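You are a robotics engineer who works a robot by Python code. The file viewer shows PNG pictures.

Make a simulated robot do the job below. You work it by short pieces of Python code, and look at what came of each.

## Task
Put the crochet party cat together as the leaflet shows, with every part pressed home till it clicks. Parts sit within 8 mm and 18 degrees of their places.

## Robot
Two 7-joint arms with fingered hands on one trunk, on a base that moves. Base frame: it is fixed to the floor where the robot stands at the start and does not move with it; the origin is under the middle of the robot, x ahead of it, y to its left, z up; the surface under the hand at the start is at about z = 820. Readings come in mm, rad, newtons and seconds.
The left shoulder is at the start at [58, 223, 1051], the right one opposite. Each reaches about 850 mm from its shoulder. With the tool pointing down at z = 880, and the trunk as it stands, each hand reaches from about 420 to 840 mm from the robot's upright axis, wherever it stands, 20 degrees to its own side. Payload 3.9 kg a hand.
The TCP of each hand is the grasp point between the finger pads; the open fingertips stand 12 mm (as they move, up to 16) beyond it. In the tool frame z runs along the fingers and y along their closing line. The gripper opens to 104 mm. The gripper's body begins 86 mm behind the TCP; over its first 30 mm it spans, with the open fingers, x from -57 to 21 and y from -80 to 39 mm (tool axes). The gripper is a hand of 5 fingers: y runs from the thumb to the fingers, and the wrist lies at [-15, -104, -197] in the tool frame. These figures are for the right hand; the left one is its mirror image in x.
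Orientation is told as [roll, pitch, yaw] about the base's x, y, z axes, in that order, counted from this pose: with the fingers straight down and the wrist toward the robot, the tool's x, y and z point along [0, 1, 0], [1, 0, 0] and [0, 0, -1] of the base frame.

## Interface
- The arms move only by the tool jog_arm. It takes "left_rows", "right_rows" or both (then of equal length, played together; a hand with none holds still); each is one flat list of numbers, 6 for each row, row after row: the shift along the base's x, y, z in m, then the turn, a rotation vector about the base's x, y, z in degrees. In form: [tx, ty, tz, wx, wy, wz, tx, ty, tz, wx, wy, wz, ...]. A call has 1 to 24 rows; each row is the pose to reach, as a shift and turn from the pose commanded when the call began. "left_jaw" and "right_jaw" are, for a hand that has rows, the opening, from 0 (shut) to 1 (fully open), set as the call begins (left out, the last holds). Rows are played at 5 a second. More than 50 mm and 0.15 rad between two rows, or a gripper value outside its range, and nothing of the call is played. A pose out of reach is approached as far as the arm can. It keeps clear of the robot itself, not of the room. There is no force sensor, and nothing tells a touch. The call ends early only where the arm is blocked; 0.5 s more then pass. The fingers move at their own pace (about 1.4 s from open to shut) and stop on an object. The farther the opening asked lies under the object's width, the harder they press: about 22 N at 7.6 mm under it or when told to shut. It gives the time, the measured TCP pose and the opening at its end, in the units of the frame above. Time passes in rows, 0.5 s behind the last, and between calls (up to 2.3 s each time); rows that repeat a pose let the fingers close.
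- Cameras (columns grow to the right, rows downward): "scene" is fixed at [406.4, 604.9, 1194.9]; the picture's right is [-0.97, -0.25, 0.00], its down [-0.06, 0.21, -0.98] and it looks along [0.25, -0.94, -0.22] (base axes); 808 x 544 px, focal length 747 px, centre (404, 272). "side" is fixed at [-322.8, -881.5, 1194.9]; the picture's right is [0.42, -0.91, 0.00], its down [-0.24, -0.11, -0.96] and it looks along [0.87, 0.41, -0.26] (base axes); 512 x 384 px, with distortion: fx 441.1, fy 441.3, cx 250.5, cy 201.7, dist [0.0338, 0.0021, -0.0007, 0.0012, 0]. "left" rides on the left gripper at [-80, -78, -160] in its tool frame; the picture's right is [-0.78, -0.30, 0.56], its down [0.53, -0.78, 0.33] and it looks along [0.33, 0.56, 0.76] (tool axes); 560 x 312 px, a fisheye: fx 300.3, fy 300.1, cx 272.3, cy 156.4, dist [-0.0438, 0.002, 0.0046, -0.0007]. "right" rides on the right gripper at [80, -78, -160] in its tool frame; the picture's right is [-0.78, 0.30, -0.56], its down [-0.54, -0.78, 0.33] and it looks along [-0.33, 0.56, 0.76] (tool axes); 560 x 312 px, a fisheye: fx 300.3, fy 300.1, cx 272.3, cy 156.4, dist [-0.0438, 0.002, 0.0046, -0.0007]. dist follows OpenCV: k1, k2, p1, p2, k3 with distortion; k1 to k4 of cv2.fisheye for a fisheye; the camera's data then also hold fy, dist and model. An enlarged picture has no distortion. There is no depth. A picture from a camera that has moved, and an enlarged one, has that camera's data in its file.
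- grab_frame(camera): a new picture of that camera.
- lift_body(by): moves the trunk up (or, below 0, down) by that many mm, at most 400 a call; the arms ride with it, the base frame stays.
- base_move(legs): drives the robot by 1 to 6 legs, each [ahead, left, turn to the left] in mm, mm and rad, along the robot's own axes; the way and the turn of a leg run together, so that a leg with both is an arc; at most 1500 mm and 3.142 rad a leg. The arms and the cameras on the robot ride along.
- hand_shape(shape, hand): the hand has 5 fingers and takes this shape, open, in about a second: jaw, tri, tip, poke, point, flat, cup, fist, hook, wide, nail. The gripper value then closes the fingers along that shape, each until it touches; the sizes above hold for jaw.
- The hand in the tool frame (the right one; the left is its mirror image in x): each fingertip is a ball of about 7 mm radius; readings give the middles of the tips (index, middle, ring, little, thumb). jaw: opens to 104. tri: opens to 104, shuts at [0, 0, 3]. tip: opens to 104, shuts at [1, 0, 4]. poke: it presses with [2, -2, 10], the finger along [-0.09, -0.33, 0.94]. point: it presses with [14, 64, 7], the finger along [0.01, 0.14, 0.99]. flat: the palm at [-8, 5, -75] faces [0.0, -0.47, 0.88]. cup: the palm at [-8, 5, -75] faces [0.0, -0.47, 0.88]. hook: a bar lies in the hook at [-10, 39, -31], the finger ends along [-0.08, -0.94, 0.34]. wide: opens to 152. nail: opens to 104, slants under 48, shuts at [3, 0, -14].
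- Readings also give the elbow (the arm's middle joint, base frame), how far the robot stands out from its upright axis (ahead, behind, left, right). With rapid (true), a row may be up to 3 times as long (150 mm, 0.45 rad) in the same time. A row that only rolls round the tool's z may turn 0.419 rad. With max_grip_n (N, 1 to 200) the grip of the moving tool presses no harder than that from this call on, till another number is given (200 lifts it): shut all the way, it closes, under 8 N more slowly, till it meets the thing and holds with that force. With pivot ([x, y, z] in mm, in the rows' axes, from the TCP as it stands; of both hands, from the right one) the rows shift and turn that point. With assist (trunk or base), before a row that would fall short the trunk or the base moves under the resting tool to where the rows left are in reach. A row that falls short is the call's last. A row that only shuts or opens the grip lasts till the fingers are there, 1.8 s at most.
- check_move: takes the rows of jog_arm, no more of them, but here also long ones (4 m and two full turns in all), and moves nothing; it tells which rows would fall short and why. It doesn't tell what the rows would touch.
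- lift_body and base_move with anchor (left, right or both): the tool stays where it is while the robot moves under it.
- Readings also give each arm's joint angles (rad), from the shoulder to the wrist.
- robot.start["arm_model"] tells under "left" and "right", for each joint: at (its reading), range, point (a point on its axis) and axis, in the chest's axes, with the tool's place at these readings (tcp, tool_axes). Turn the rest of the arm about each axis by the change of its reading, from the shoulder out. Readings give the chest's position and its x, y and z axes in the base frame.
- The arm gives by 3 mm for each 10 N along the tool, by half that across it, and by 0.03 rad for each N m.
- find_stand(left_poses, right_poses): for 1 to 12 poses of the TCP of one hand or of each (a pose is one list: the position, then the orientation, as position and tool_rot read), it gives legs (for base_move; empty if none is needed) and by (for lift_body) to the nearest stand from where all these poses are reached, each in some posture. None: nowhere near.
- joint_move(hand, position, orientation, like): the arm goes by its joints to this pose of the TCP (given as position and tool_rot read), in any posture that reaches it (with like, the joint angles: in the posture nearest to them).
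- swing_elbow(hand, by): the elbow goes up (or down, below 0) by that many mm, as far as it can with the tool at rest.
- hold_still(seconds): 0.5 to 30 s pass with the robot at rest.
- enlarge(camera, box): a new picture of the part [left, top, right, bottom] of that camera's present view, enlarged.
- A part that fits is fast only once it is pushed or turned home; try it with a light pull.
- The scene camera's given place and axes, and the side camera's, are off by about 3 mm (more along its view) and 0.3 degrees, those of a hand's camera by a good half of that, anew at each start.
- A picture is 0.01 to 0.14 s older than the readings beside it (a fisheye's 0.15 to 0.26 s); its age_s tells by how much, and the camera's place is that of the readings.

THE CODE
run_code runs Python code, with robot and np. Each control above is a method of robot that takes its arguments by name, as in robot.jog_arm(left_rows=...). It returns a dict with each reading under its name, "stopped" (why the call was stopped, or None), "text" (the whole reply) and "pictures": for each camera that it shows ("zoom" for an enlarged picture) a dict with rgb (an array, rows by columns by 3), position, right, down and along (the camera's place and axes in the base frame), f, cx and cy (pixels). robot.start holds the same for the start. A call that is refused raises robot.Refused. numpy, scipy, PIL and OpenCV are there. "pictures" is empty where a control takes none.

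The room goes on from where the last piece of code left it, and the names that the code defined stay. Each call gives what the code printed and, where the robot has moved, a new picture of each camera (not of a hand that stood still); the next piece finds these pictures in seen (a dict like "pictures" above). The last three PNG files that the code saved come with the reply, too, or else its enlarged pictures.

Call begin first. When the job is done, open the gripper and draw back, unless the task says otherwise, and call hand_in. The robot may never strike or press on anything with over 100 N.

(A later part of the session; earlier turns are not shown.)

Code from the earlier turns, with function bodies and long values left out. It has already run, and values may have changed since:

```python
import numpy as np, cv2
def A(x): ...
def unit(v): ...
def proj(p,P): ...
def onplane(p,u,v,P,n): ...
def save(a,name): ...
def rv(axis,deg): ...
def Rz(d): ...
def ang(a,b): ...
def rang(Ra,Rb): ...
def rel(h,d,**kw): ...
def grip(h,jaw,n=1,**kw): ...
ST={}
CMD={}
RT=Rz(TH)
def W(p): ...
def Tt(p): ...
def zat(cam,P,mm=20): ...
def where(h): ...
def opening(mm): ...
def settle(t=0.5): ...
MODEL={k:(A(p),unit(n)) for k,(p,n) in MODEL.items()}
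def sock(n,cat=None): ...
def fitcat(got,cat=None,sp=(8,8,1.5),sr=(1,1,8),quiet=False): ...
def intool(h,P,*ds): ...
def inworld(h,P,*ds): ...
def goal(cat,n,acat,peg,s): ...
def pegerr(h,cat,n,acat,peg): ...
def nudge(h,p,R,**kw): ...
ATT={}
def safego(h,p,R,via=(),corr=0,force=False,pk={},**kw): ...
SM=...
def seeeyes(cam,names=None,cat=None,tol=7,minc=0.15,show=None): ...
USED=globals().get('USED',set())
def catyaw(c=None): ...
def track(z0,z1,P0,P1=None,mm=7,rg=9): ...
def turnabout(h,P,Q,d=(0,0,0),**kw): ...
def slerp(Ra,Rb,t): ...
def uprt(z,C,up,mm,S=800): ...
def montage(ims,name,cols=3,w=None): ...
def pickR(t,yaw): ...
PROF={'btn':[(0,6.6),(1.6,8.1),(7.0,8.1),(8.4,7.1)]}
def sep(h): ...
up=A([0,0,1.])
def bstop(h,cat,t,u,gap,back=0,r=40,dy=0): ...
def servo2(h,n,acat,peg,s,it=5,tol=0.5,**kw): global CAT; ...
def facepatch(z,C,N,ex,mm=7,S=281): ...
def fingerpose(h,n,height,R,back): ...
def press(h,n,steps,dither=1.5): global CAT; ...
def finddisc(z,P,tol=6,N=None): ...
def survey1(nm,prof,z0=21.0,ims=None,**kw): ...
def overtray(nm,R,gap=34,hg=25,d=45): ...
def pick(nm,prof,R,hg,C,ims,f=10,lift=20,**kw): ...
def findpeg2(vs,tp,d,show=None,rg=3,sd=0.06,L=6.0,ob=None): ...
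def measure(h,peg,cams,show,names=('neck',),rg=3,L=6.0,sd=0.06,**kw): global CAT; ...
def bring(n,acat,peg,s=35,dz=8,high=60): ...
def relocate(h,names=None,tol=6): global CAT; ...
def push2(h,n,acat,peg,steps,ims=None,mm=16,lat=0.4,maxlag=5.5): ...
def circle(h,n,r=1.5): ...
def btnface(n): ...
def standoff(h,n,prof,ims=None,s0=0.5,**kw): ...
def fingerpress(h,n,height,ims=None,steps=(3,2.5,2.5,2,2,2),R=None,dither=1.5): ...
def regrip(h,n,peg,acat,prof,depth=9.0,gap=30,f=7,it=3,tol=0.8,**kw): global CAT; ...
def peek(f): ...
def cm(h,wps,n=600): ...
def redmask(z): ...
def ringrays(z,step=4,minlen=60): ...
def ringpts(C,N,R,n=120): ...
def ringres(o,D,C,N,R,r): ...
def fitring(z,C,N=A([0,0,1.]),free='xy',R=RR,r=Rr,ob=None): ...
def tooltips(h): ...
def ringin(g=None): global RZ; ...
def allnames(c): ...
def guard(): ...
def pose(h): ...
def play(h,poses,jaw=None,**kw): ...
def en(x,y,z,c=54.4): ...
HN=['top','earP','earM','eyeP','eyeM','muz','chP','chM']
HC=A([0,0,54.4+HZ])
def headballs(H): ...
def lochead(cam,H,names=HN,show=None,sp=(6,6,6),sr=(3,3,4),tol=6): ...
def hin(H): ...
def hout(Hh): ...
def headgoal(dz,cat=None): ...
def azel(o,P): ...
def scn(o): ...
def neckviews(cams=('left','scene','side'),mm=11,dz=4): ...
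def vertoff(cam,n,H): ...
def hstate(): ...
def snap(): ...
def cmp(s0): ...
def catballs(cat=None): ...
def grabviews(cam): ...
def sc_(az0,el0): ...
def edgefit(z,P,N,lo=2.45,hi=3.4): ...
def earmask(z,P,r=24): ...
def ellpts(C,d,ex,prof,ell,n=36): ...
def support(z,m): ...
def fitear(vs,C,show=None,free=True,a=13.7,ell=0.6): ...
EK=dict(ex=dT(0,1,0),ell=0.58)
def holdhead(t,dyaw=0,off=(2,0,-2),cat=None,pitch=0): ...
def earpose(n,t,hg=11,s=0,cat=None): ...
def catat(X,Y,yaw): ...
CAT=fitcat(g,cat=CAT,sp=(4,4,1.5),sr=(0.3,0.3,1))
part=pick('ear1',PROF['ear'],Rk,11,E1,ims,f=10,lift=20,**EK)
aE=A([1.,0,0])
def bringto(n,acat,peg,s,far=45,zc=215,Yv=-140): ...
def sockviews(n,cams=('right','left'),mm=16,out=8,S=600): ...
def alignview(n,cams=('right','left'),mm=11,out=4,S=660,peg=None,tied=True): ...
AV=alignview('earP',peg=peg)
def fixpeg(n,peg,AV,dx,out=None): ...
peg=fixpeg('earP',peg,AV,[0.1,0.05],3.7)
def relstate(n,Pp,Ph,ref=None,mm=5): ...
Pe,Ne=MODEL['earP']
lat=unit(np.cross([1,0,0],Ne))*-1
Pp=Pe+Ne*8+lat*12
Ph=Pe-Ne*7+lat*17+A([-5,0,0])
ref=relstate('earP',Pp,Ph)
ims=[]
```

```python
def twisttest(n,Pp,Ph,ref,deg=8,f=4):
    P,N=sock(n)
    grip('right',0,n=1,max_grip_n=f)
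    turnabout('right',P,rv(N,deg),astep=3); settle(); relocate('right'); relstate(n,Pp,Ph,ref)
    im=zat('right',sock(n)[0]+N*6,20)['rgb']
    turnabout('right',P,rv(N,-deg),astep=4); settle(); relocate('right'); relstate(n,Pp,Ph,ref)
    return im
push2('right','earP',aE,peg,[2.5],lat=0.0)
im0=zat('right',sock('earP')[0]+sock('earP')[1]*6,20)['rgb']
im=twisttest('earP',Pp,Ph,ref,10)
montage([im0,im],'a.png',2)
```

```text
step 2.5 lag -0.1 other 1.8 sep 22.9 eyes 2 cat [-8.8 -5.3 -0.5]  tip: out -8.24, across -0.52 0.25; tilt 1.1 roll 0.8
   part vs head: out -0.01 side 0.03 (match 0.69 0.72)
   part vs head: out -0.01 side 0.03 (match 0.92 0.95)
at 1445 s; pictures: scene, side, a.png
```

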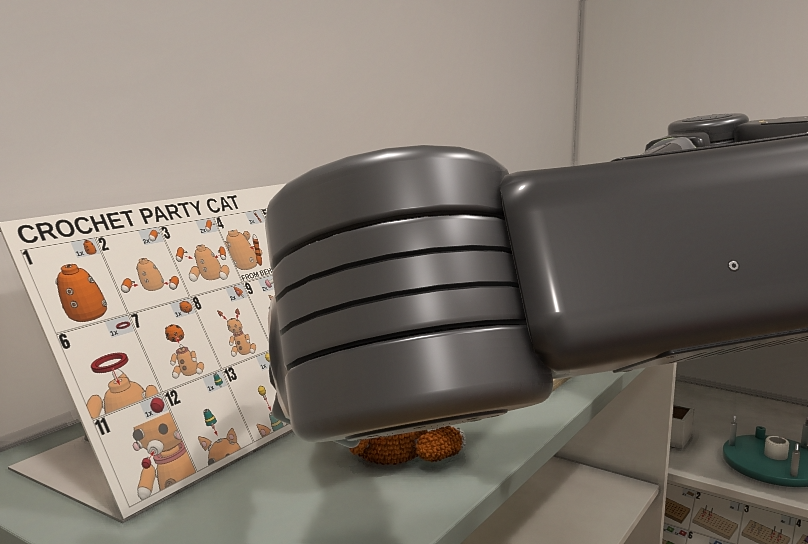

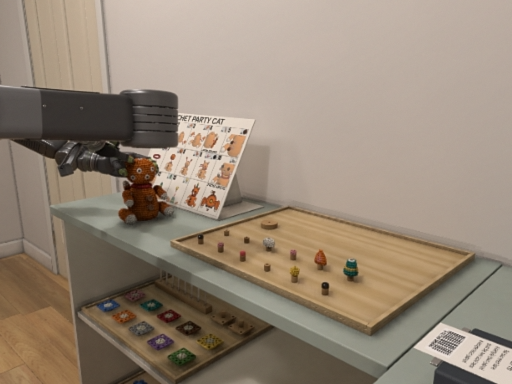

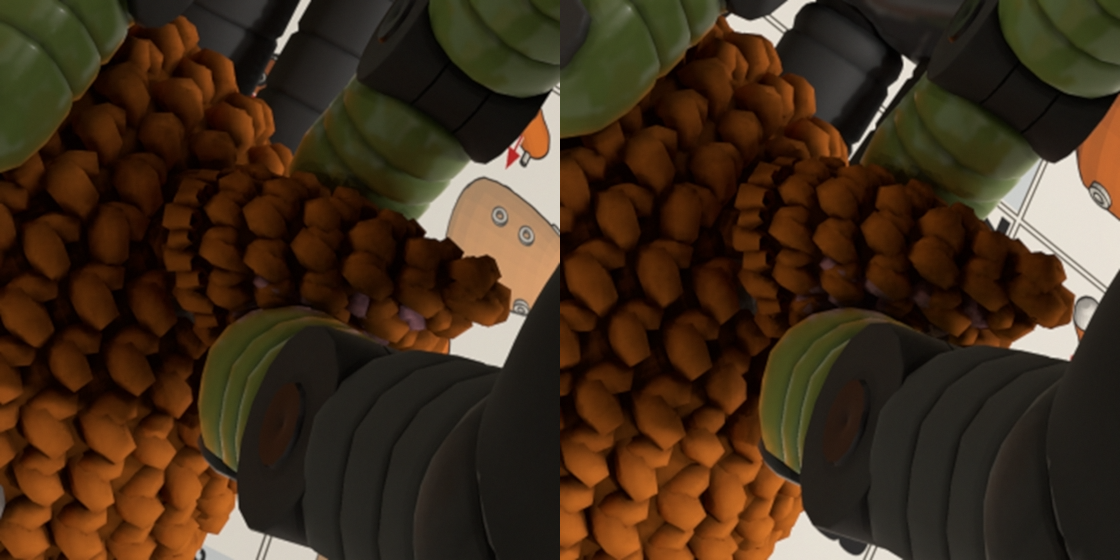

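```python
def addpart(n,caps):
    P,N=MODEL[n]; ATT[n]=[(P+N*h0+A(o0),P+N*h1+A(o1),r,n) for h0,h1,r,o0,o1 in caps]; USED.add(n)
def addear(n):
    P,N=MODEL[n]; l=unit(np.cross(N,[1,0,0])); z3=np.zeros(3)
    addpart(n,[(6,25,6,l*7,z3),(6,25,6,-l*7,z3),(6,25,6,z3,z3)])
grip('right',opening(34),n=3); settle()
rel('right',sock('earP')[1]*45,step=10)
addear('earP')
grip('left',opening(92),n=3,max_grip_n=10)
relocate('right')
im0=zat('left',sock('earP')[0],45)['rgb']; im1=zat('right',sock('earP')[0],45)['rgb']
pc,Rc=pose('right'); Rk=pickR(45,0)
safego('right',W([-20,-230,200]),slerp(Rc,Rk,0.5),via=[(W([-70,-90,225]),Rc)],step=30,astep=8)
def totray(nm,Rk,gap,hg,d=45):
    grip('right',opening(gap),n=1)
    C=W([SM[nm][0],SM[nm][1],21.0]); P=C+[0,0,hg+d]
    safego('right',P,Rk,via=[(P+[0,0,50],Rk)],step=32,astep=8); return C
C=totray('ear2',Rk,34,11)
ims=[]
part=pick('ear2',PROF['ear'],Rk,12,C,ims,f=10,lift=20,**EK)
p,R=pose('right'); Pp=p+R@part[0]; print(part)
montage([im0,im1,zat('right',Pp,22)['rgb'],zat('side',Pp,25)['rgb']],'a.png',4)
```

```text
right plan: err 0.0 margin 0.25 q6 -1.07 {'cat': (21.0, 'f0t', 'earP')} elbow [-277. -484.  245.]
right plan: err 0.0 margin 0.39 q6 -1.25 {'tray': (22.0, 'f0t', 'ear2')} elbow [-342. -538.  220.]
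right plan: err 0.0 margin 0.84 q6 -1.16 {'table': (17.4, 'f0t'), 'tray': (35.2, 'th', 'pom')} elbow [-337. -540.  232.]
  part moved [1.4 0.6 0. ] grown -0.26
  part moved [ 1.3  0.8 -0.6] grown -0.22
  off in tool [ 0.5  0.7 -1.3]
  part moved [ 0.7  0.8 -1.1] grown -0.26
  off in tool [-0.4 -0.5 -1.2]
  part moved [ 0.4  0.2 -0. ] grown -0.19
  off in tool [-0.5  0.7 -0. ]
  part moved [-1.8  0.1 -2.1] grown -0.58
sep 23.6 22.7
slip mm [0.78 1.55]
(array([ 7.78, -0.9 , 13.36]), array([0.71, 0.  , 0.71]), array([-0.,  1.,  0.]))
at 1469 s; pictures: scene, right, left, side, a.png
```

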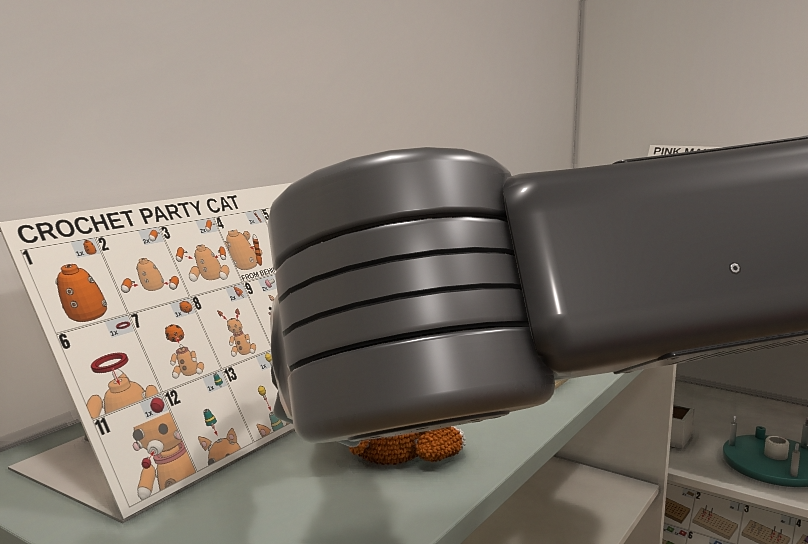

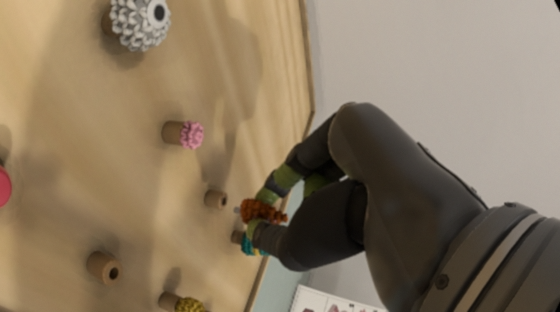

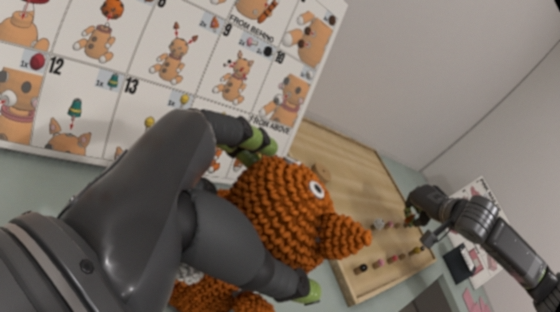

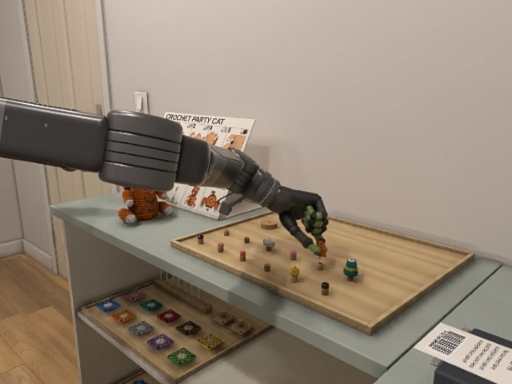

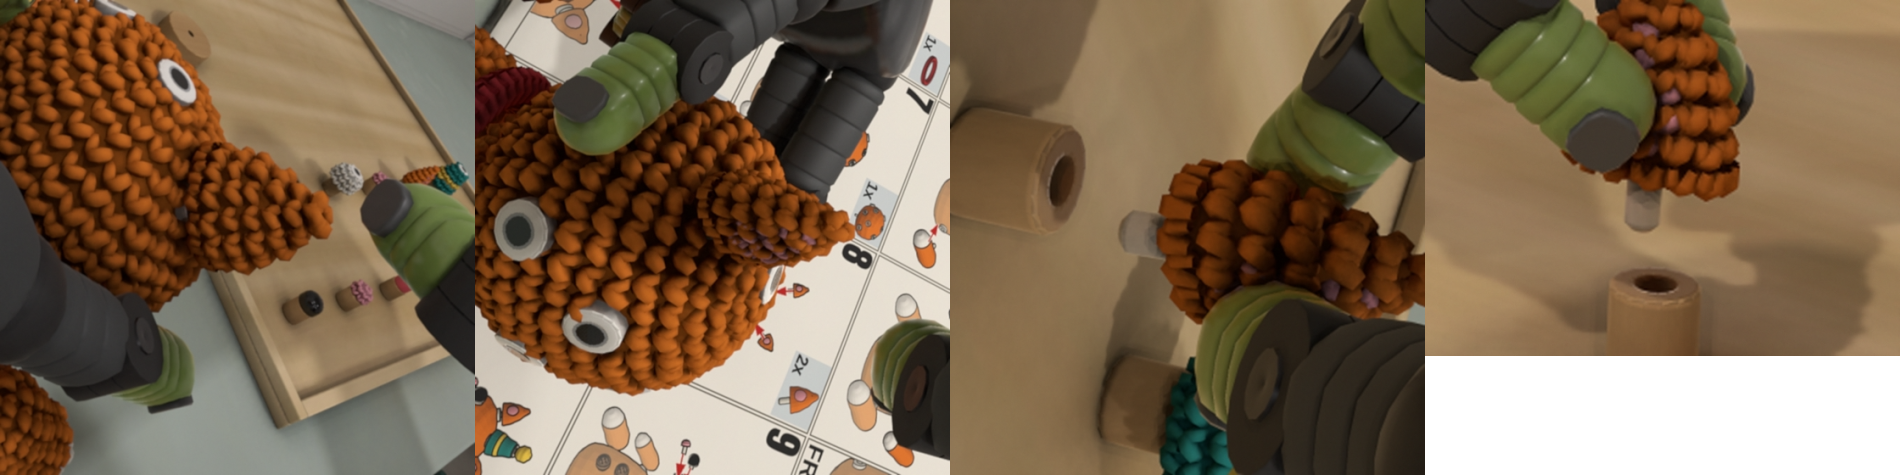

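```python
peg=(part[0]+part[1]*9,part[1],part[2])
bringto('earM',aE,peg,20,zc=225)
where('right')
g=seeeyes('left',HN,tol=7,minc=0.2); cL=fitcat(g,cat=CAT,sp=(4,4,1.5),sr=(0.3,0.3,1))
print(relocate('right'))
V=sockviews('earM',mm=28,out=18); montage([v['rgb'] for v in V],'a.png',2)
pegerr('right',CAT,'earM',aE,peg)
```

```text
right plan: err 0.0 margin 0.46 q6 -1.19 {'cat': (36.0, 'f0t', 'head'), 'hand': (35.6, 'f0t', 'f0')} elbow [-203. -305.  304.]
right T [ 40.2  -3.9 202.3] gap 6.2 cmd err [-1.5  1.6  2.7] 0.6 elbow [-205. -318.  339.] q [1.614, 0.141, -1.295, 1.025, 1.639, -1.161, -0.735]
cat by ['left'] ['top'] T [-9.62 -5.08 -0.16] rpy [ 0.51  0.46 86.84] res 0.00 sd [0.6 2.5 1.2 0.3 0.3 1. ]
3
  tip: out 22.00, across 2.04 1.87; tilt 0.6 roll -1.0
at 1476 s; pictures: scene, right, side, a.png
```

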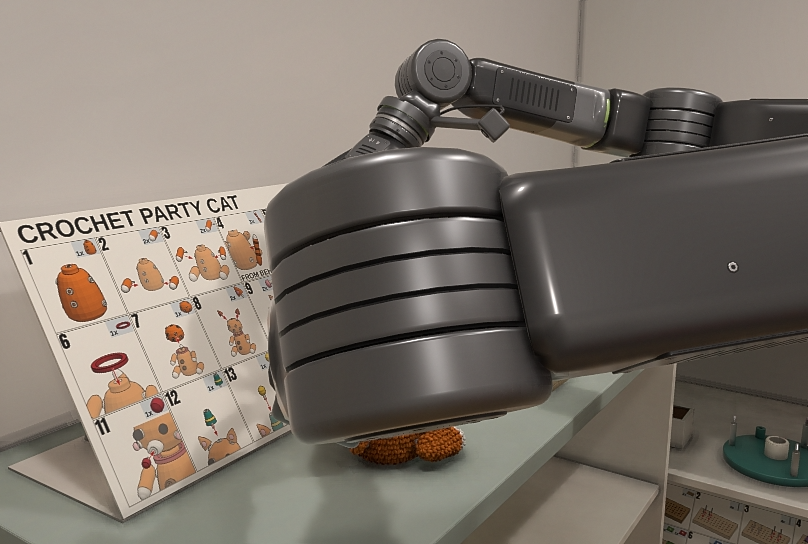

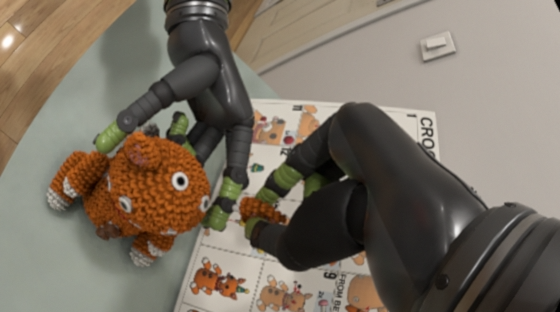

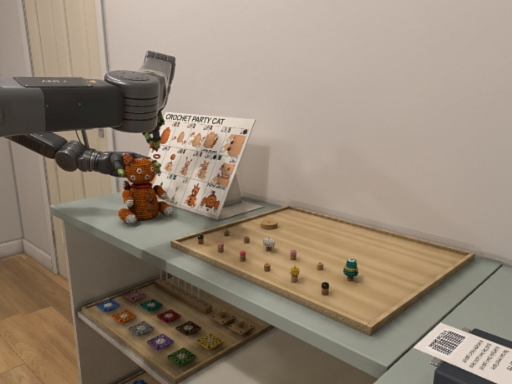

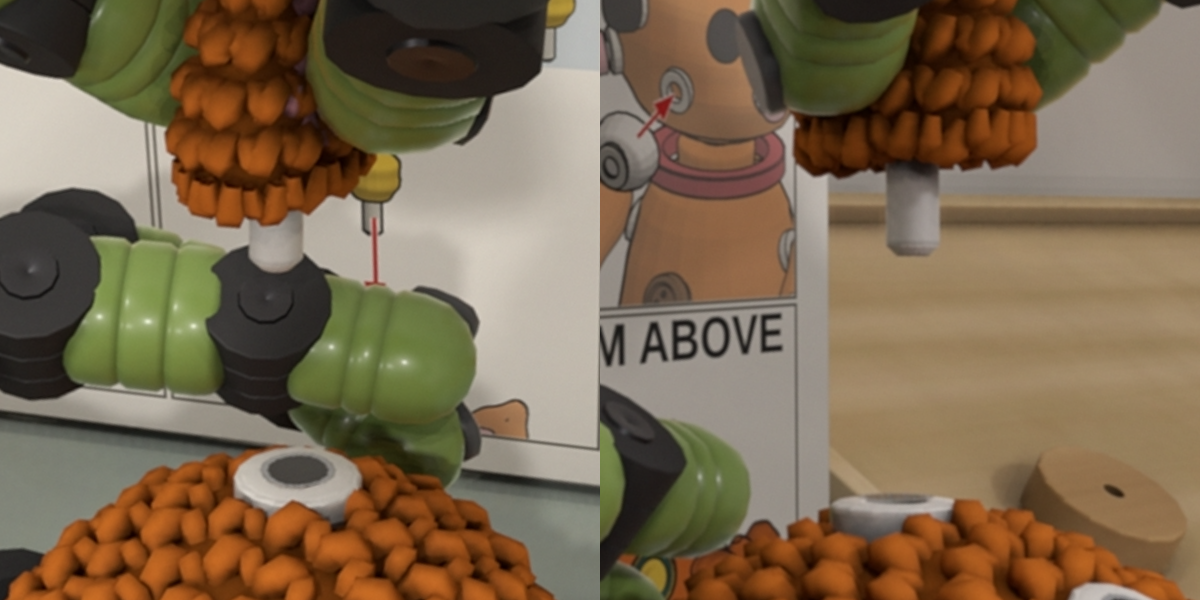

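```python
def alignview(n,cams=('right','left'),mm=11,out=4,S=660,peg=None):
    res=[]
    for cam in cams:
        P,N=sock(n)
        g=seeeyes(cam,[n],tol=4,minc=0.2)
        if not g: g=seeeyes(cam,None,tol=4,minc=0.2); print(cam,'tied by',[x[0] for x in g])
        if g:
            P=P+np.mean([onplane(z,uv[0],uv[1],sock(m)[0],unit(sock(m)[0]-A(z['position'])))-sock(m)[0] for m,z,uv in g],0)
        C=P+N*out; u=uprt(zat(cam,C,mm*1.45),C,N,mm,S=S); im=u['rgb'].copy()
        r_=A(u['right'])
        for k in (-2.48,0,2.48):
            for h_ in np.arange(-1,15,1.0):
                q=proj(u,P+r_*k+N*h_); cv2.circle(im,(int(round(q[0])),int(round(q[1]))),2 if h_%5==0 else 1,(0,255,0) if k else (0,255,255),-1)
        if peg is not None:
            tp,d,_=inworld('right',*peg); q=proj(u,tp+P-sock(n)[0]); cv2.drawMarker(im,(int(q[0]),int(q[1])),(255,0,255),0,14,1)
        res.append((im,u,r_))
        print(cam,'right in cat',(CAT[1].T@r_).round(2),'view off-axis %.0f'%ang(A(u['position'])-P,N),'px/mm %.1f'%(S/2/mm))
    return res
def closehead():
    g=seeeyes('left',None,tol=7,minc=0.2); cL=fitcat(g,cat=CAT,sp=(2,2,1),sr=(0.3,0.3,0.5)) if g else CAT
    pL,RL=holdhead(78,cat=cL); e=pL-pose('left')[0]; print('left off',(RT.T@e).round(1))
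    if np.linalg.norm(e)>1.5 and np.linalg.norm(e)<8: rel('left',e,step=3)
    grip('left',opening(82),n=2,max_grip_n=5); grip('left',0,n=4,max_grip_n=5); settle(); grip('left',0,n=2,max_grip_n=18); settle()
    print('gap',ST['left_finger_gap'])
closehead()
relocate('right')
servo2('right','earM',aE,peg,5,it=3)
AV=alignview('earM',peg=peg); montage([a[0] for a in AV],'a.png',2)
```

```text
cat by ['left'] ['top'] T [-8.34 -5.99 -0.47] rpy [ 0.15  0.55 87.41] res 0.00 sd [0.6 1.5 0.7 0.3 0.3 0.5]
left off [-0.3 -0.1 -0.6]
gap 79.1
  tip: out 21.96, across 1.37 2.20; tilt 0.8 roll -1.2
  tip: out -2.61, across -4.79 -10.95; tilt 6.1 roll -15.3
Traceback (most recent call last):
  File "code281", line 27, in <module>
    servo2('right','earM',aE,peg,5,it=3)
    ~~~~~~^^^^^^^^^^^^^^^^^^^^^^^^^^^^^^
  File "code193", line 9, in servo2
    if np.linalg.norm(p-q)>25 or rang(R,Q)>12: raise RuntimeError('implausible')
                                               ^^^^^^^^^^^^^^^^^^^^^^^^^^^^^^^^^
RuntimeError: implausible
at 1482 s; pictures: scene, right, left, side, 3899_zoom.png, 3900_zoom.png, 3901_zoom.png
```

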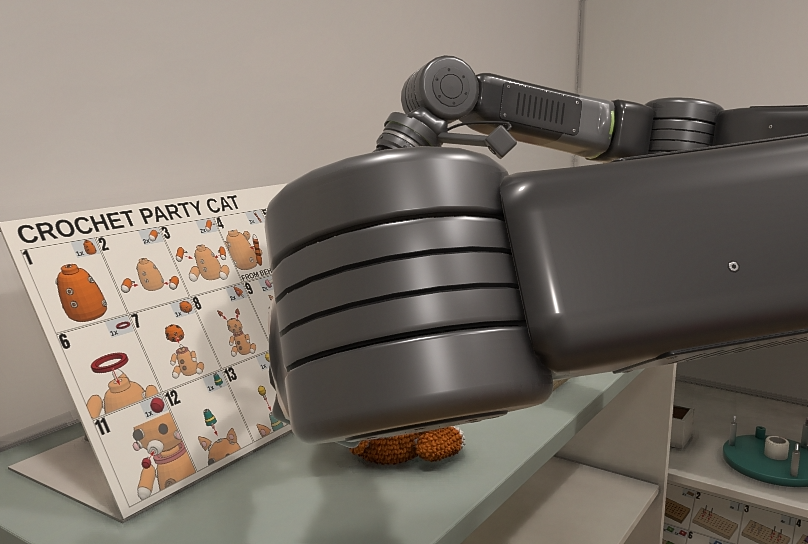

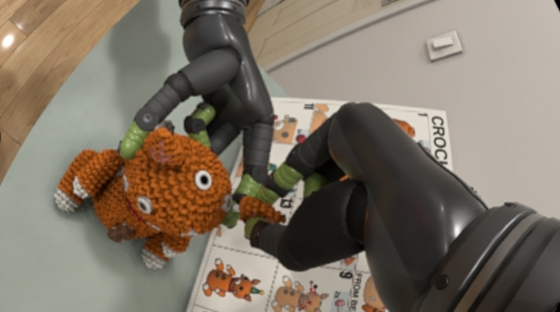

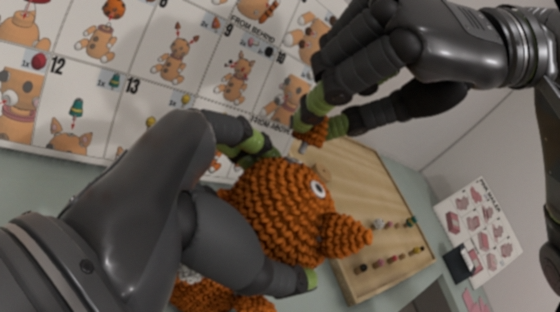

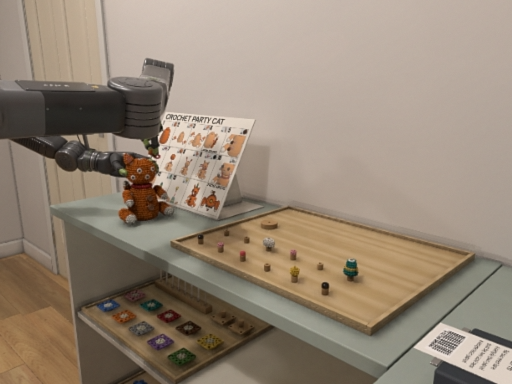

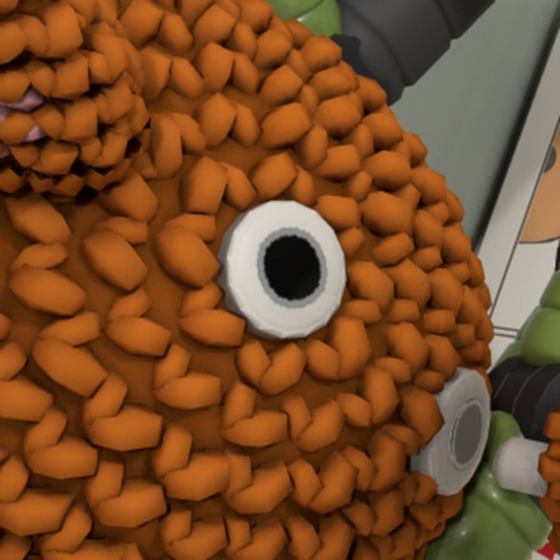

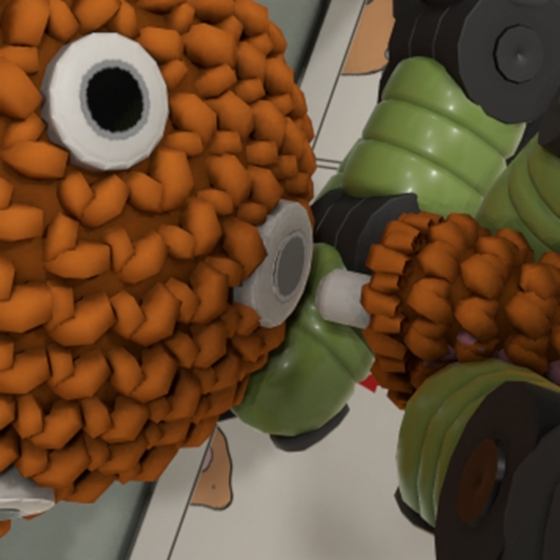

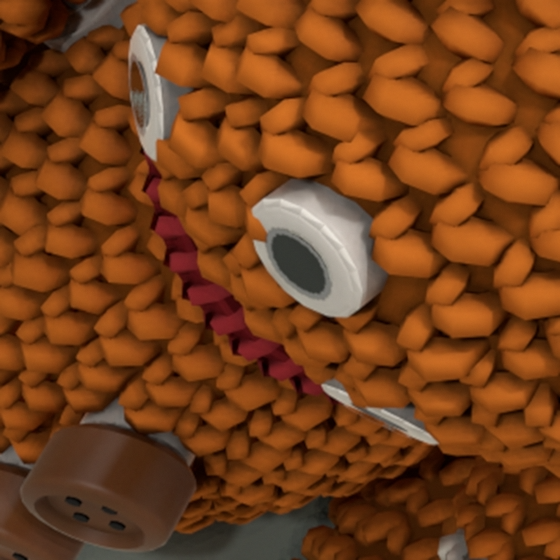

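```python
print(Tt(CAT[0]),catyaw())
CAT=(W([-8.3,-6,-0.47]),RT@Rz(87.4))
def upright(c):
    return (c[0],RT@Rz(catyaw(c)))
def reloc(cam='right',names=None,tol=4,quiet=True,sp=(2,2,1.5),sr=(0.3,0.3,1.0)):
    global CAT
    g=seeeyes(cam,names,tol=tol,minc=0.25)
    if not g: return 0
    # drop detections whose offset disagrees with the others
    if len(g)>=3:
        off=np.array([onplane(z,uv[0],uv[1],sock(m)[0],unit(sock(m)[0]-A(z['position'])))-sock(m)[0] for m,z,uv in g])
        dd=np.linalg.norm(off-np.median(off,0),axis=1); g=[x for x,d_ in zip(g,dd) if d_<1.5] or g
    c=fitcat(g,cat=CAT,sp=sp,sr=sr,quiet=quiet)
    hc0,hc1=CAT[0]+CAT[1]@HC,c[0]+c[1]@HC
    if np.linalg.norm(hc1-hc0)>7 or rang(c[1],CAT[1])>5: print('REJECTED fit'); return 0
    CAT=c; return len(g)
def relocate(h,names=None,tol=4): return reloc(h,names,tol)
print(reloc('right',['top','eyeP'],quiet=False))
pegerr('right',CAT,'earM',aE,peg)
USED.add('earM')
AV=alignview('earM',peg=peg); montage([a[0] for a in AV],'a.png',2)
```

```text
[-14.25  28.38  15.23] 96.17299122411345
cat by ['right'] ['top', 'eyeP'] T [-7.05 -3.67  0.27] rpy [ 0.02  0.12 87.88] res 0.00 sd [0.5 0.5 0.4 0.3 0.3 0.3]
2
  tip: out 3.77, across -1.23 -0.88; tilt 0.5 roll -1.6
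right tied by ['top', 'eyeP']
right right in cat [-0.92 -0.34 -0.21] view off-axis 66 px/mm 30.0
left tied by ['top']
left right in cat [-0.68  0.62  0.38] view off-axis 84 px/mm 30.0
at 1482 s; pictures: a.png
```

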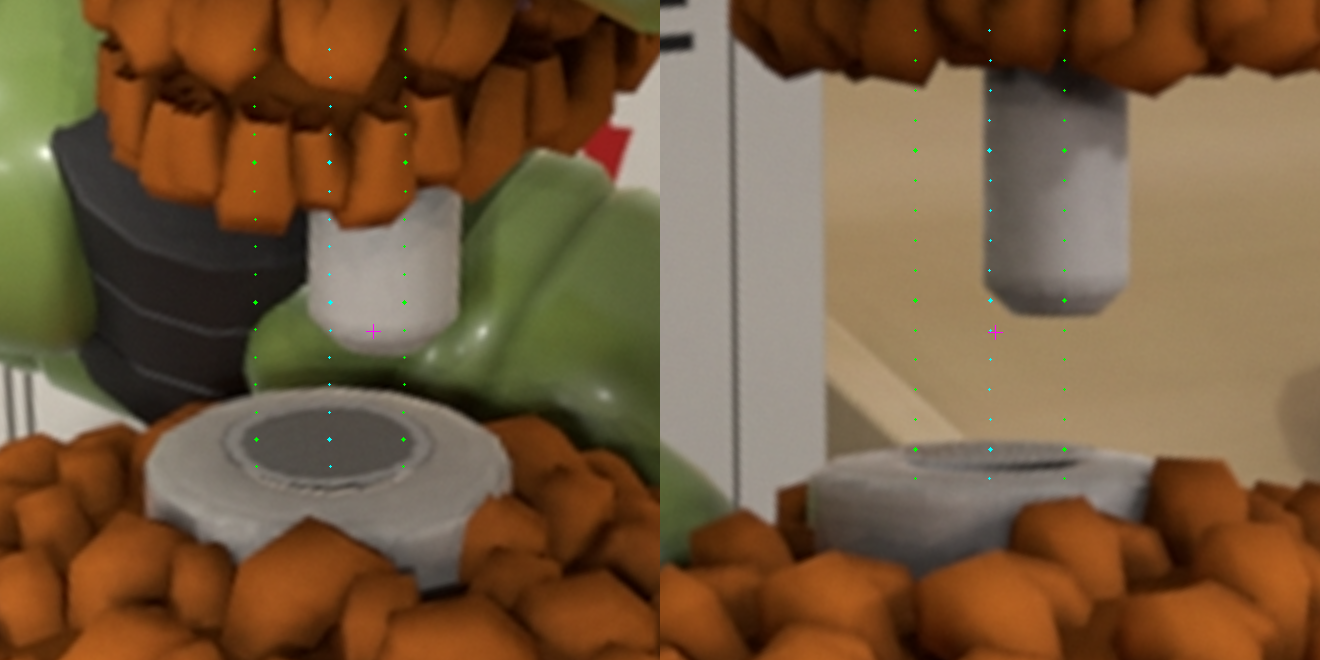

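```python
peg=fixpeg('earM',peg,AV,[1.8,2.1],4.6); print(peg)
def servo3(n,acat,peg,s,it=4,tol=0.4,names=None):
    for i in range(it+1):
        settle() if i else None
        if not reloc('right',names): raise RuntimeError('cat not seen')
        pegerr('right',CAT,n,acat,peg)
        P,N=sock(n); tp,d,a=inworld('right',*peg); e=tp-P; o=e@N; l=np.linalg.norm(e-o*N)
        p,R=goal(CAT,n,acat,peg,s); q,Q=pose('right')
        if (l<tol and abs(o-s)<1.3 and rang(R,Q)<1.8) or i==it: return l
        if np.linalg.norm(p-q)>25 or rang(R,Q)>12: raise RuntimeError('implausible')
        if l<1.5 and rang(R,Q)<1.8:
            dd=(P+N*s-tp); dl=dd-(dd@N)*N; rel('right',dl*0.8+N*(dd@N)*(1 if abs(o-s)>1.3 else 0),step=3)
        else: nudge('right',p,R,step=6)
servo3('earM',aE,peg,3.5)
AV=alignview('earM',peg=peg); montage([a[0] for a in AV],'a.png',2)
```

```text
(array([14.68, -1.97, 18.03]), array([0.71, 0.  , 0.71]), array([-0.,  1.,  0.]))
  tip: out 4.63, across -2.32 0.77; tilt 0.6 roll -1.6
  tip: out 3.35, across 0.53 0.52; tilt 0.2 roll 0.4
  tip: out 2.64, across -0.26 0.73; tilt 0.2 roll 0.3
  tip: out 2.73, across -0.19 -0.06; tilt 0.2 roll 0.3
right tied by ['top', 'eyeP']
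right right in cat [-0.91 -0.35 -0.22] view off-axis 66 px/mm 30.0
left tied by ['top']
left right in cat [-0.68  0.62  0.38] view off-axis 84 px/mm 30.0
at 1486 s; pictures: scene, side, a.png
```

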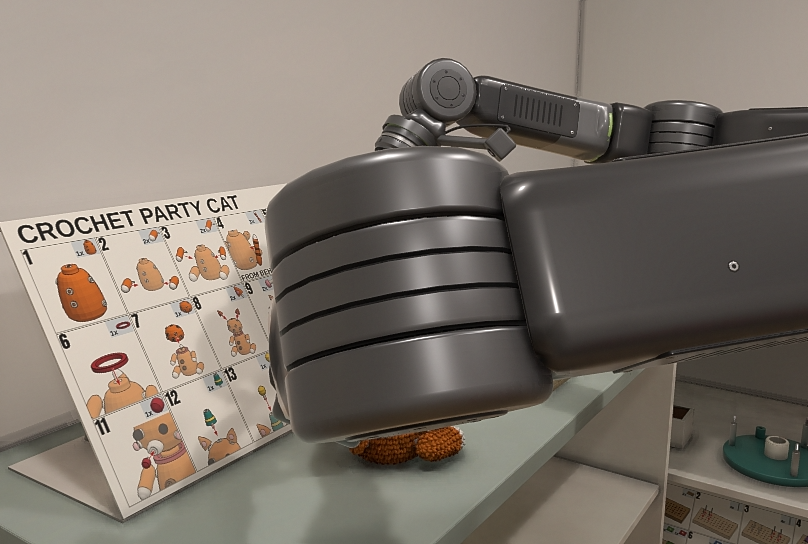

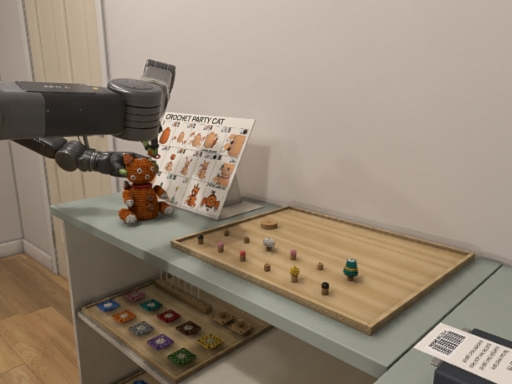

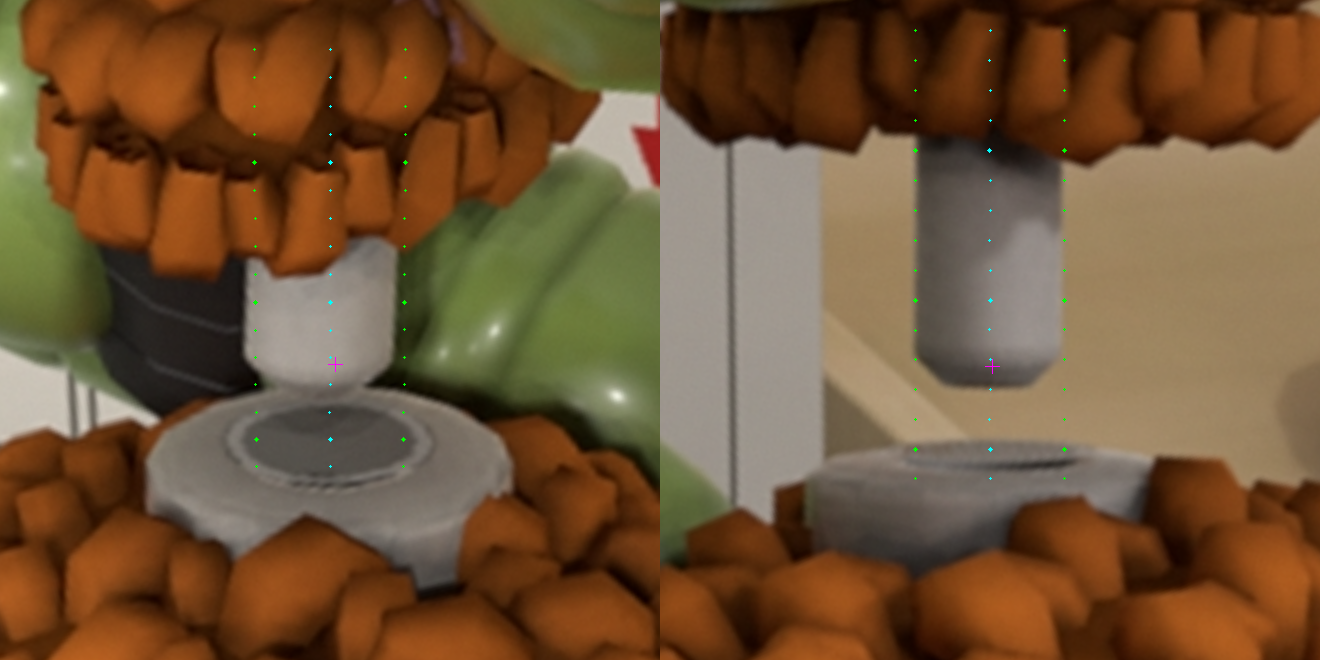

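```python
peg=fixpeg('earM',peg,AV,[-0.33,-0.1],2.3)
ims=[]
push2('right','earM',aE,peg,[3,3,3,2,2,2,1.5,1.5],None,mm=18,maxlag=4.3)
ims.append(zat('right',sock('earM')[0],18)['rgb']); ims.append(zat('left',sock('earM')[0],18)['rgb'])
circle('right','earM',1.0); settle(); relocate('right'); pegerr('right',CAT,'earM',aE,peg)
Pe,Ne=MODEL['earM']; lat=unit(np.cross([1,0,0],Ne)); lat*=np.sign(lat[1])
Pp=Pe+Ne*8+lat*12; Ph=Pe-Ne*7+lat*20+A([-12,0,0])
ref=relstate('earM',Pp,Ph)
def pulltest(n,acat,peg,Pp,Ph,ref,steps=(-2.5,-2,-2,-1.5,-1.5),ims=None,lim=2.2):
    tot=0
    for s_ in steps:
        push2('right',n,acat,peg,[s_],None,mm=18,lat=0.0); o=relstate(n,Pp,Ph,ref); tot+=s_
        lag=(CMD['right'][0]-pose('right')[0])@sock(n)[1]
        if lag>lim or o>1.5: break
    if ims is not None: ims.append(zat('right',sock(n)[0],18)['rgb'])
    return o,lag
o,lag=pulltest('earM',aE,peg,Pp,Ph,ref,ims=ims)
if o<0.5:
    push2('right','earM',aE,peg,[max(lag,0)],lat=0.0)
    ims.append(twisttest('earM',Pp,Ph,ref,-10))
montage(ims,'a.png',4)
```

```text
step 3.0 lag 1.4 other 0.3 sep 21.9 eyes 2 cat [-5.8 -5.1 -0. ]  tip: out 0.03, across 0.24 -0.50; tilt 0.2 roll 0.3
step 3.0 lag 0.6 other 0.3 sep 21.9 eyes 2 cat [-5.8 -3.6  0. ]  tip: out -3.75, across 0.32 -0.40; tilt 0.2 roll 0.3
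step 3.0 lag 0.3 other 0.3 sep 21.9 eyes 2 cat [-7.  -3.   0.2]  tip: out -6.49, across 0.33 -1.03; tilt 0.2 roll 0.4
step 2.0 lag 1.1 other 0.3 sep 21.9 eyes 2 cat [-6.  -4.  -0.4]  tip: out -7.85, across 0.63 -0.62; tilt 0.2 roll 0.3
step 2.0 lag 1.6 other 0.3 sep 21.9 eyes 2 cat [-6.2 -4.6 -0.1]  tip: out -9.52, across 0.55 -0.19; tilt 0.2 roll 0.3
step 2.0 lag 2.8 other 0.3 sep 22.6 eyes 2 cat [-7.3 -5.1  0.1]  tip: out -9.84, across 0.37 0.47; tilt 0.1 roll 0.4
step 1.5 lag 4.2 other 0.4 sep 22.6 eyes 2 cat [-7.3 -5.2  0.1]  tip: out -9.93, across 0.41 0.45; tilt 0.2 roll 0.4
step 1.5 lag 5.8 other 0.4 sep 23.3 eyes 2 cat [-6.5 -4.3  0.3]  tip: out -10.34, across 0.32 0.52; tilt 0.4 roll 0.5
  tip: out -10.44, across 0.38 0.29; tilt 0.1 roll 0.4
step -2.5 lag 3.5 other 0.1 sep 21.7 eyes 2 cat [-6.2 -3.4 -0.2]  tip: out -9.94, across 0.48 -0.08; tilt 0.2 roll 0.5
   part vs head: out 0.02 side -0.04 (match 0.97 0.97)
step -2.0 lag 1.9 other 0.1 sep 21.7 eyes 2 cat [-6.2 -3.5 -0.2]  tip: out -9.53, across 0.30 0.10; tilt 0.2 roll 0.4
   part vs head: out 0.10 side 0.02 (match 0.97 0.97)
step -2.0 lag 0.2 other -0.1 sep 21.7 eyes 2 cat [-5.9 -3.4 -0.5]  tip: out -9.20, across 0.42 0.10; tilt 0.2 roll 0.4
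   part vs head: out 0.11 side -0.01 (match 0.97 0.97)
step -1.5 lag -0.9 other 0.0 sep 21.8 eyes 2 cat [-5.7 -3.3 -0.6]  tip: out -8.78, across 0.33 0.28; tilt 0.4 roll 0.5
   part vs head: out 0.14 side -0.08 (match 0.95 0.97)
step -1.5 lag -1.7 other -1.9 sep 21.8 eyes 2 cat [-5.2 -4.4 -0.5]  tip: out -8.48, across 0.21 0.43; tilt 0.4 roll 0.5
   part vs head: out 0.26 side -0.12 (match 0.95 0.97)
step 1.7 lag -0.3 other -1.9 sep 21.8 eyes 2 cat [-6.3 -4.5  0.3]  tip: out -8.93, across 0.16 0.65; tilt 0.3 roll 0.6
   part vs head: out 0.14 side 0.37 (match 0.77 0.56)
   part vs head: out 0.27 side -0.10 (match 0.95 0.96)
at 1507 s; pictures: scene, right, side, a.png
```

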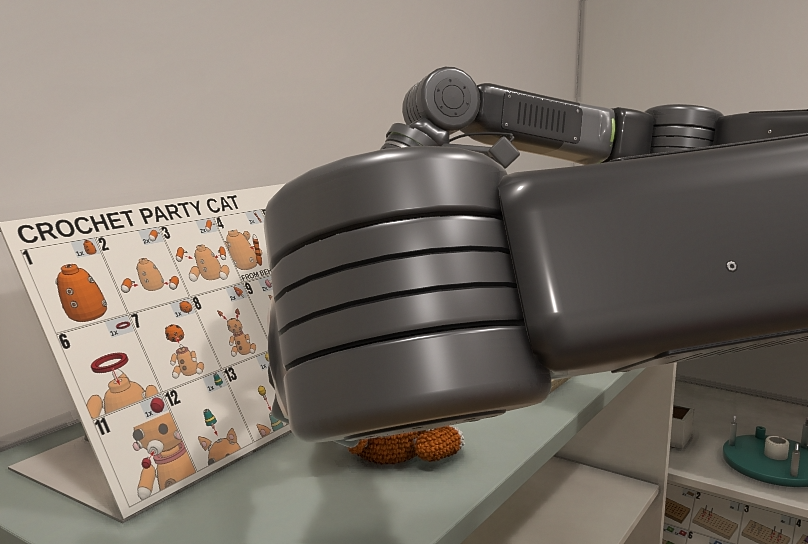

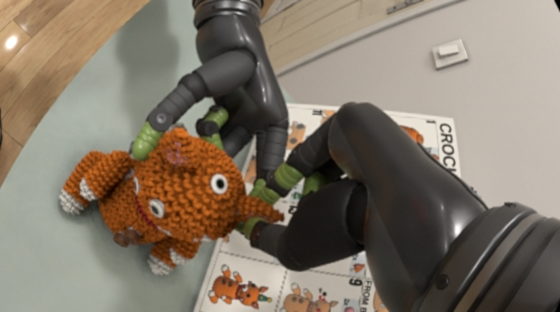

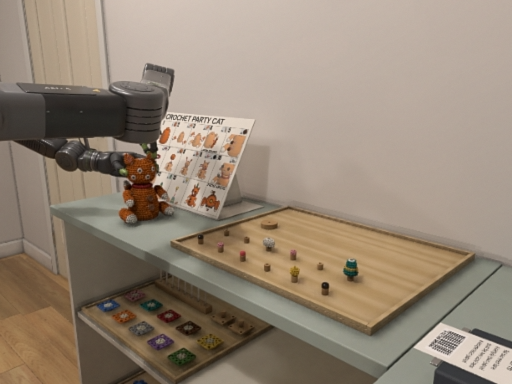

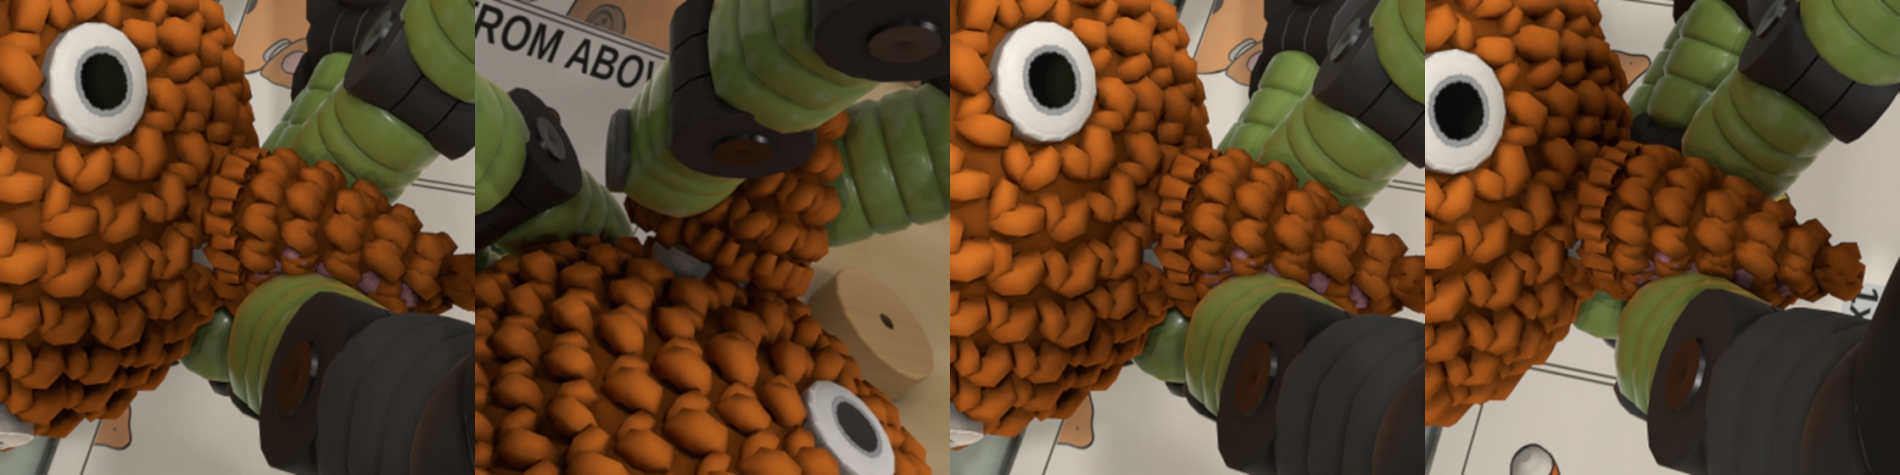

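```python
def relstate(n,Pp,Ph,ref=None,mm=4,cam='right'):
    a,b=CAT[0]+CAT[1]@Pp,CAT[0]+CAT[1]@Ph
    if ref is not None and cam!='right': a,b=ref[2],ref[3]
    za,zb=zat(cam,a,16),zat(cam,b,16)
    if ref is None: return (za,zb,a,b)
    ta=track(ref[0],za,ref[2],a,mm=mm,rg=5); tb=track(ref[1],zb,ref[3],b,mm=mm,rg=5)
    N=sock(n)[1]; v=unit(a-A(za['position'])); Np=N-v*(N@v)
    d=(ta[0]-ref[2])-(tb[0]-ref[3]); side=unit(np.cross(N,v))
    print('   %s: part vs head: out %.2f side %.2f (match %.2f %.2f)'%(cam,d@Np/(Np@Np),d@side,ta[1],tb[1])); return d@Np/(Np@Np)
Pp2=Pe+Ne*3+lat*11+A([3,0,0]); Ph2=Pe-Ne*7+lat*14+A([12,0,0])
refL=relstate('earM',Pp2,Ph2,cam='left')
P,N=sock('earM'); ims=[zat('left',P+N*4,20)['rgb']]
grip('right',0,n=1,max_grip_n=6)
for dg in (10,-20,10):
    turnabout('right',P,rv(N,dg),astep=4); settle(); relstate('earM',Pp2,Ph2,refL,cam='left',mm=3); ims.append(zat('left',P+N*4,20)['rgb'])
montage(ims,'a.png',4)
```

```text
left: part vs head: out 0.09 side 0.04 (match 0.98 0.97)
   left: part vs head: out 0.05 side 0.13 (match 0.95 0.97)
   left: part vs head: out 0.09 side 0.04 (match 0.98 0.97)
at 1513 s; pictures: scene, side, a.png
```

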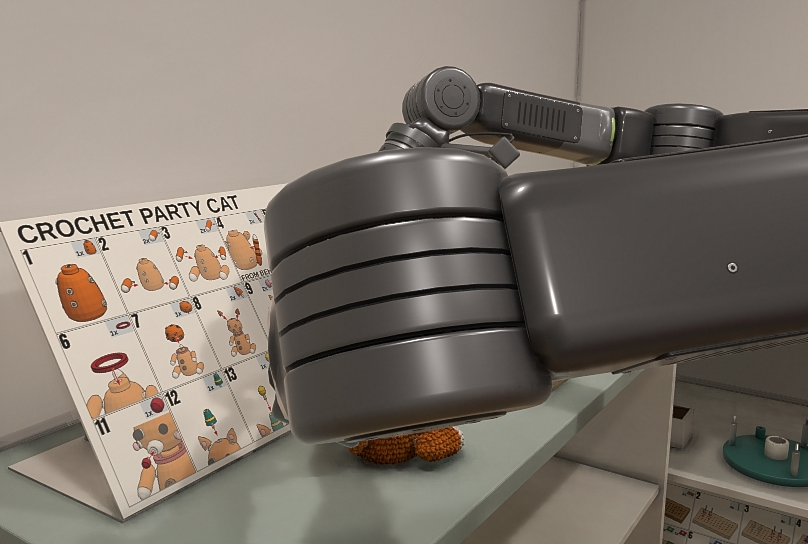

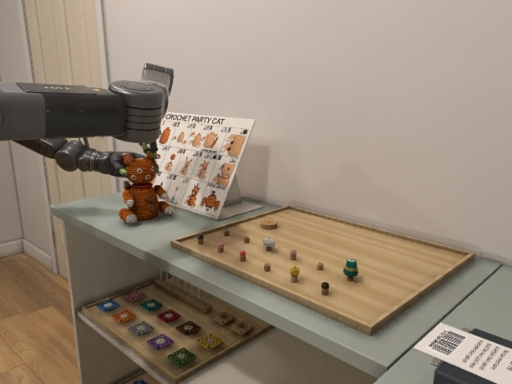

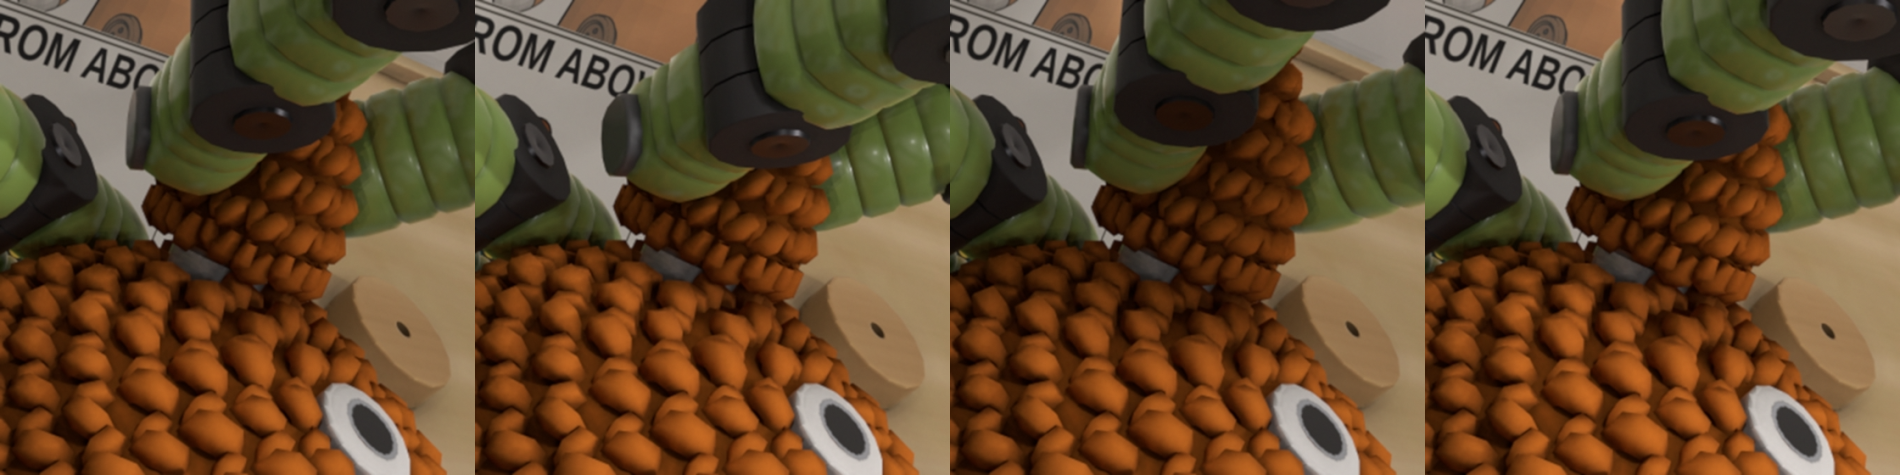

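```python
grip('right',opening(34),n=3); settle()
rel('right',sock('earM')[1]*45,step=10)
addear('earM')
grip('left',opening(92),n=3,max_grip_n=10)
relocate('right')
im1=zat('right',sock('top')[0],60)['rgb']
pc,Rc=pose('right'); Rk=pickR(35,0)
safego('right',W([0,-210,190]),slerp(Rc,Rk,0.6),via=[(W([30,-90,230]),Rc)],step=30,astep=8)
C=totray('eye1',Rk,34,4,d=30)
def lookpart(nm,mm=12,hz=4):
    C=W([SM[nm][0],SM[nm][1],21.0+hz]); out=[]
    for c in ['right','side','scene']:
        try: out.append(uprt(zat(c,C,mm*1.4),C,up,mm,S=480)['rgb'])
        except Exception as e: out.append(np.zeros((480,480,3),np.uint8))
    return out
save(im1,'b.png')
montage(lookpart('eye1')+lookpart('cheek1'),'a.png',3)
```

```text
right plan: err 0.0 margin 0.56 q6 -1.27 {'cat': (20.3, 'f0t', 'earM')} elbow [-251. -468.  326.]
right plan: err 0.0 margin 0.23 q6 -1.44 {'table': (36.5, 'f0t'), 'tray': (20.1, 'f0t', 'eye1')} elbow [-258. -464.  257.]
at 1524 s; pictures: scene, right, left, side, b.png, a.png
```

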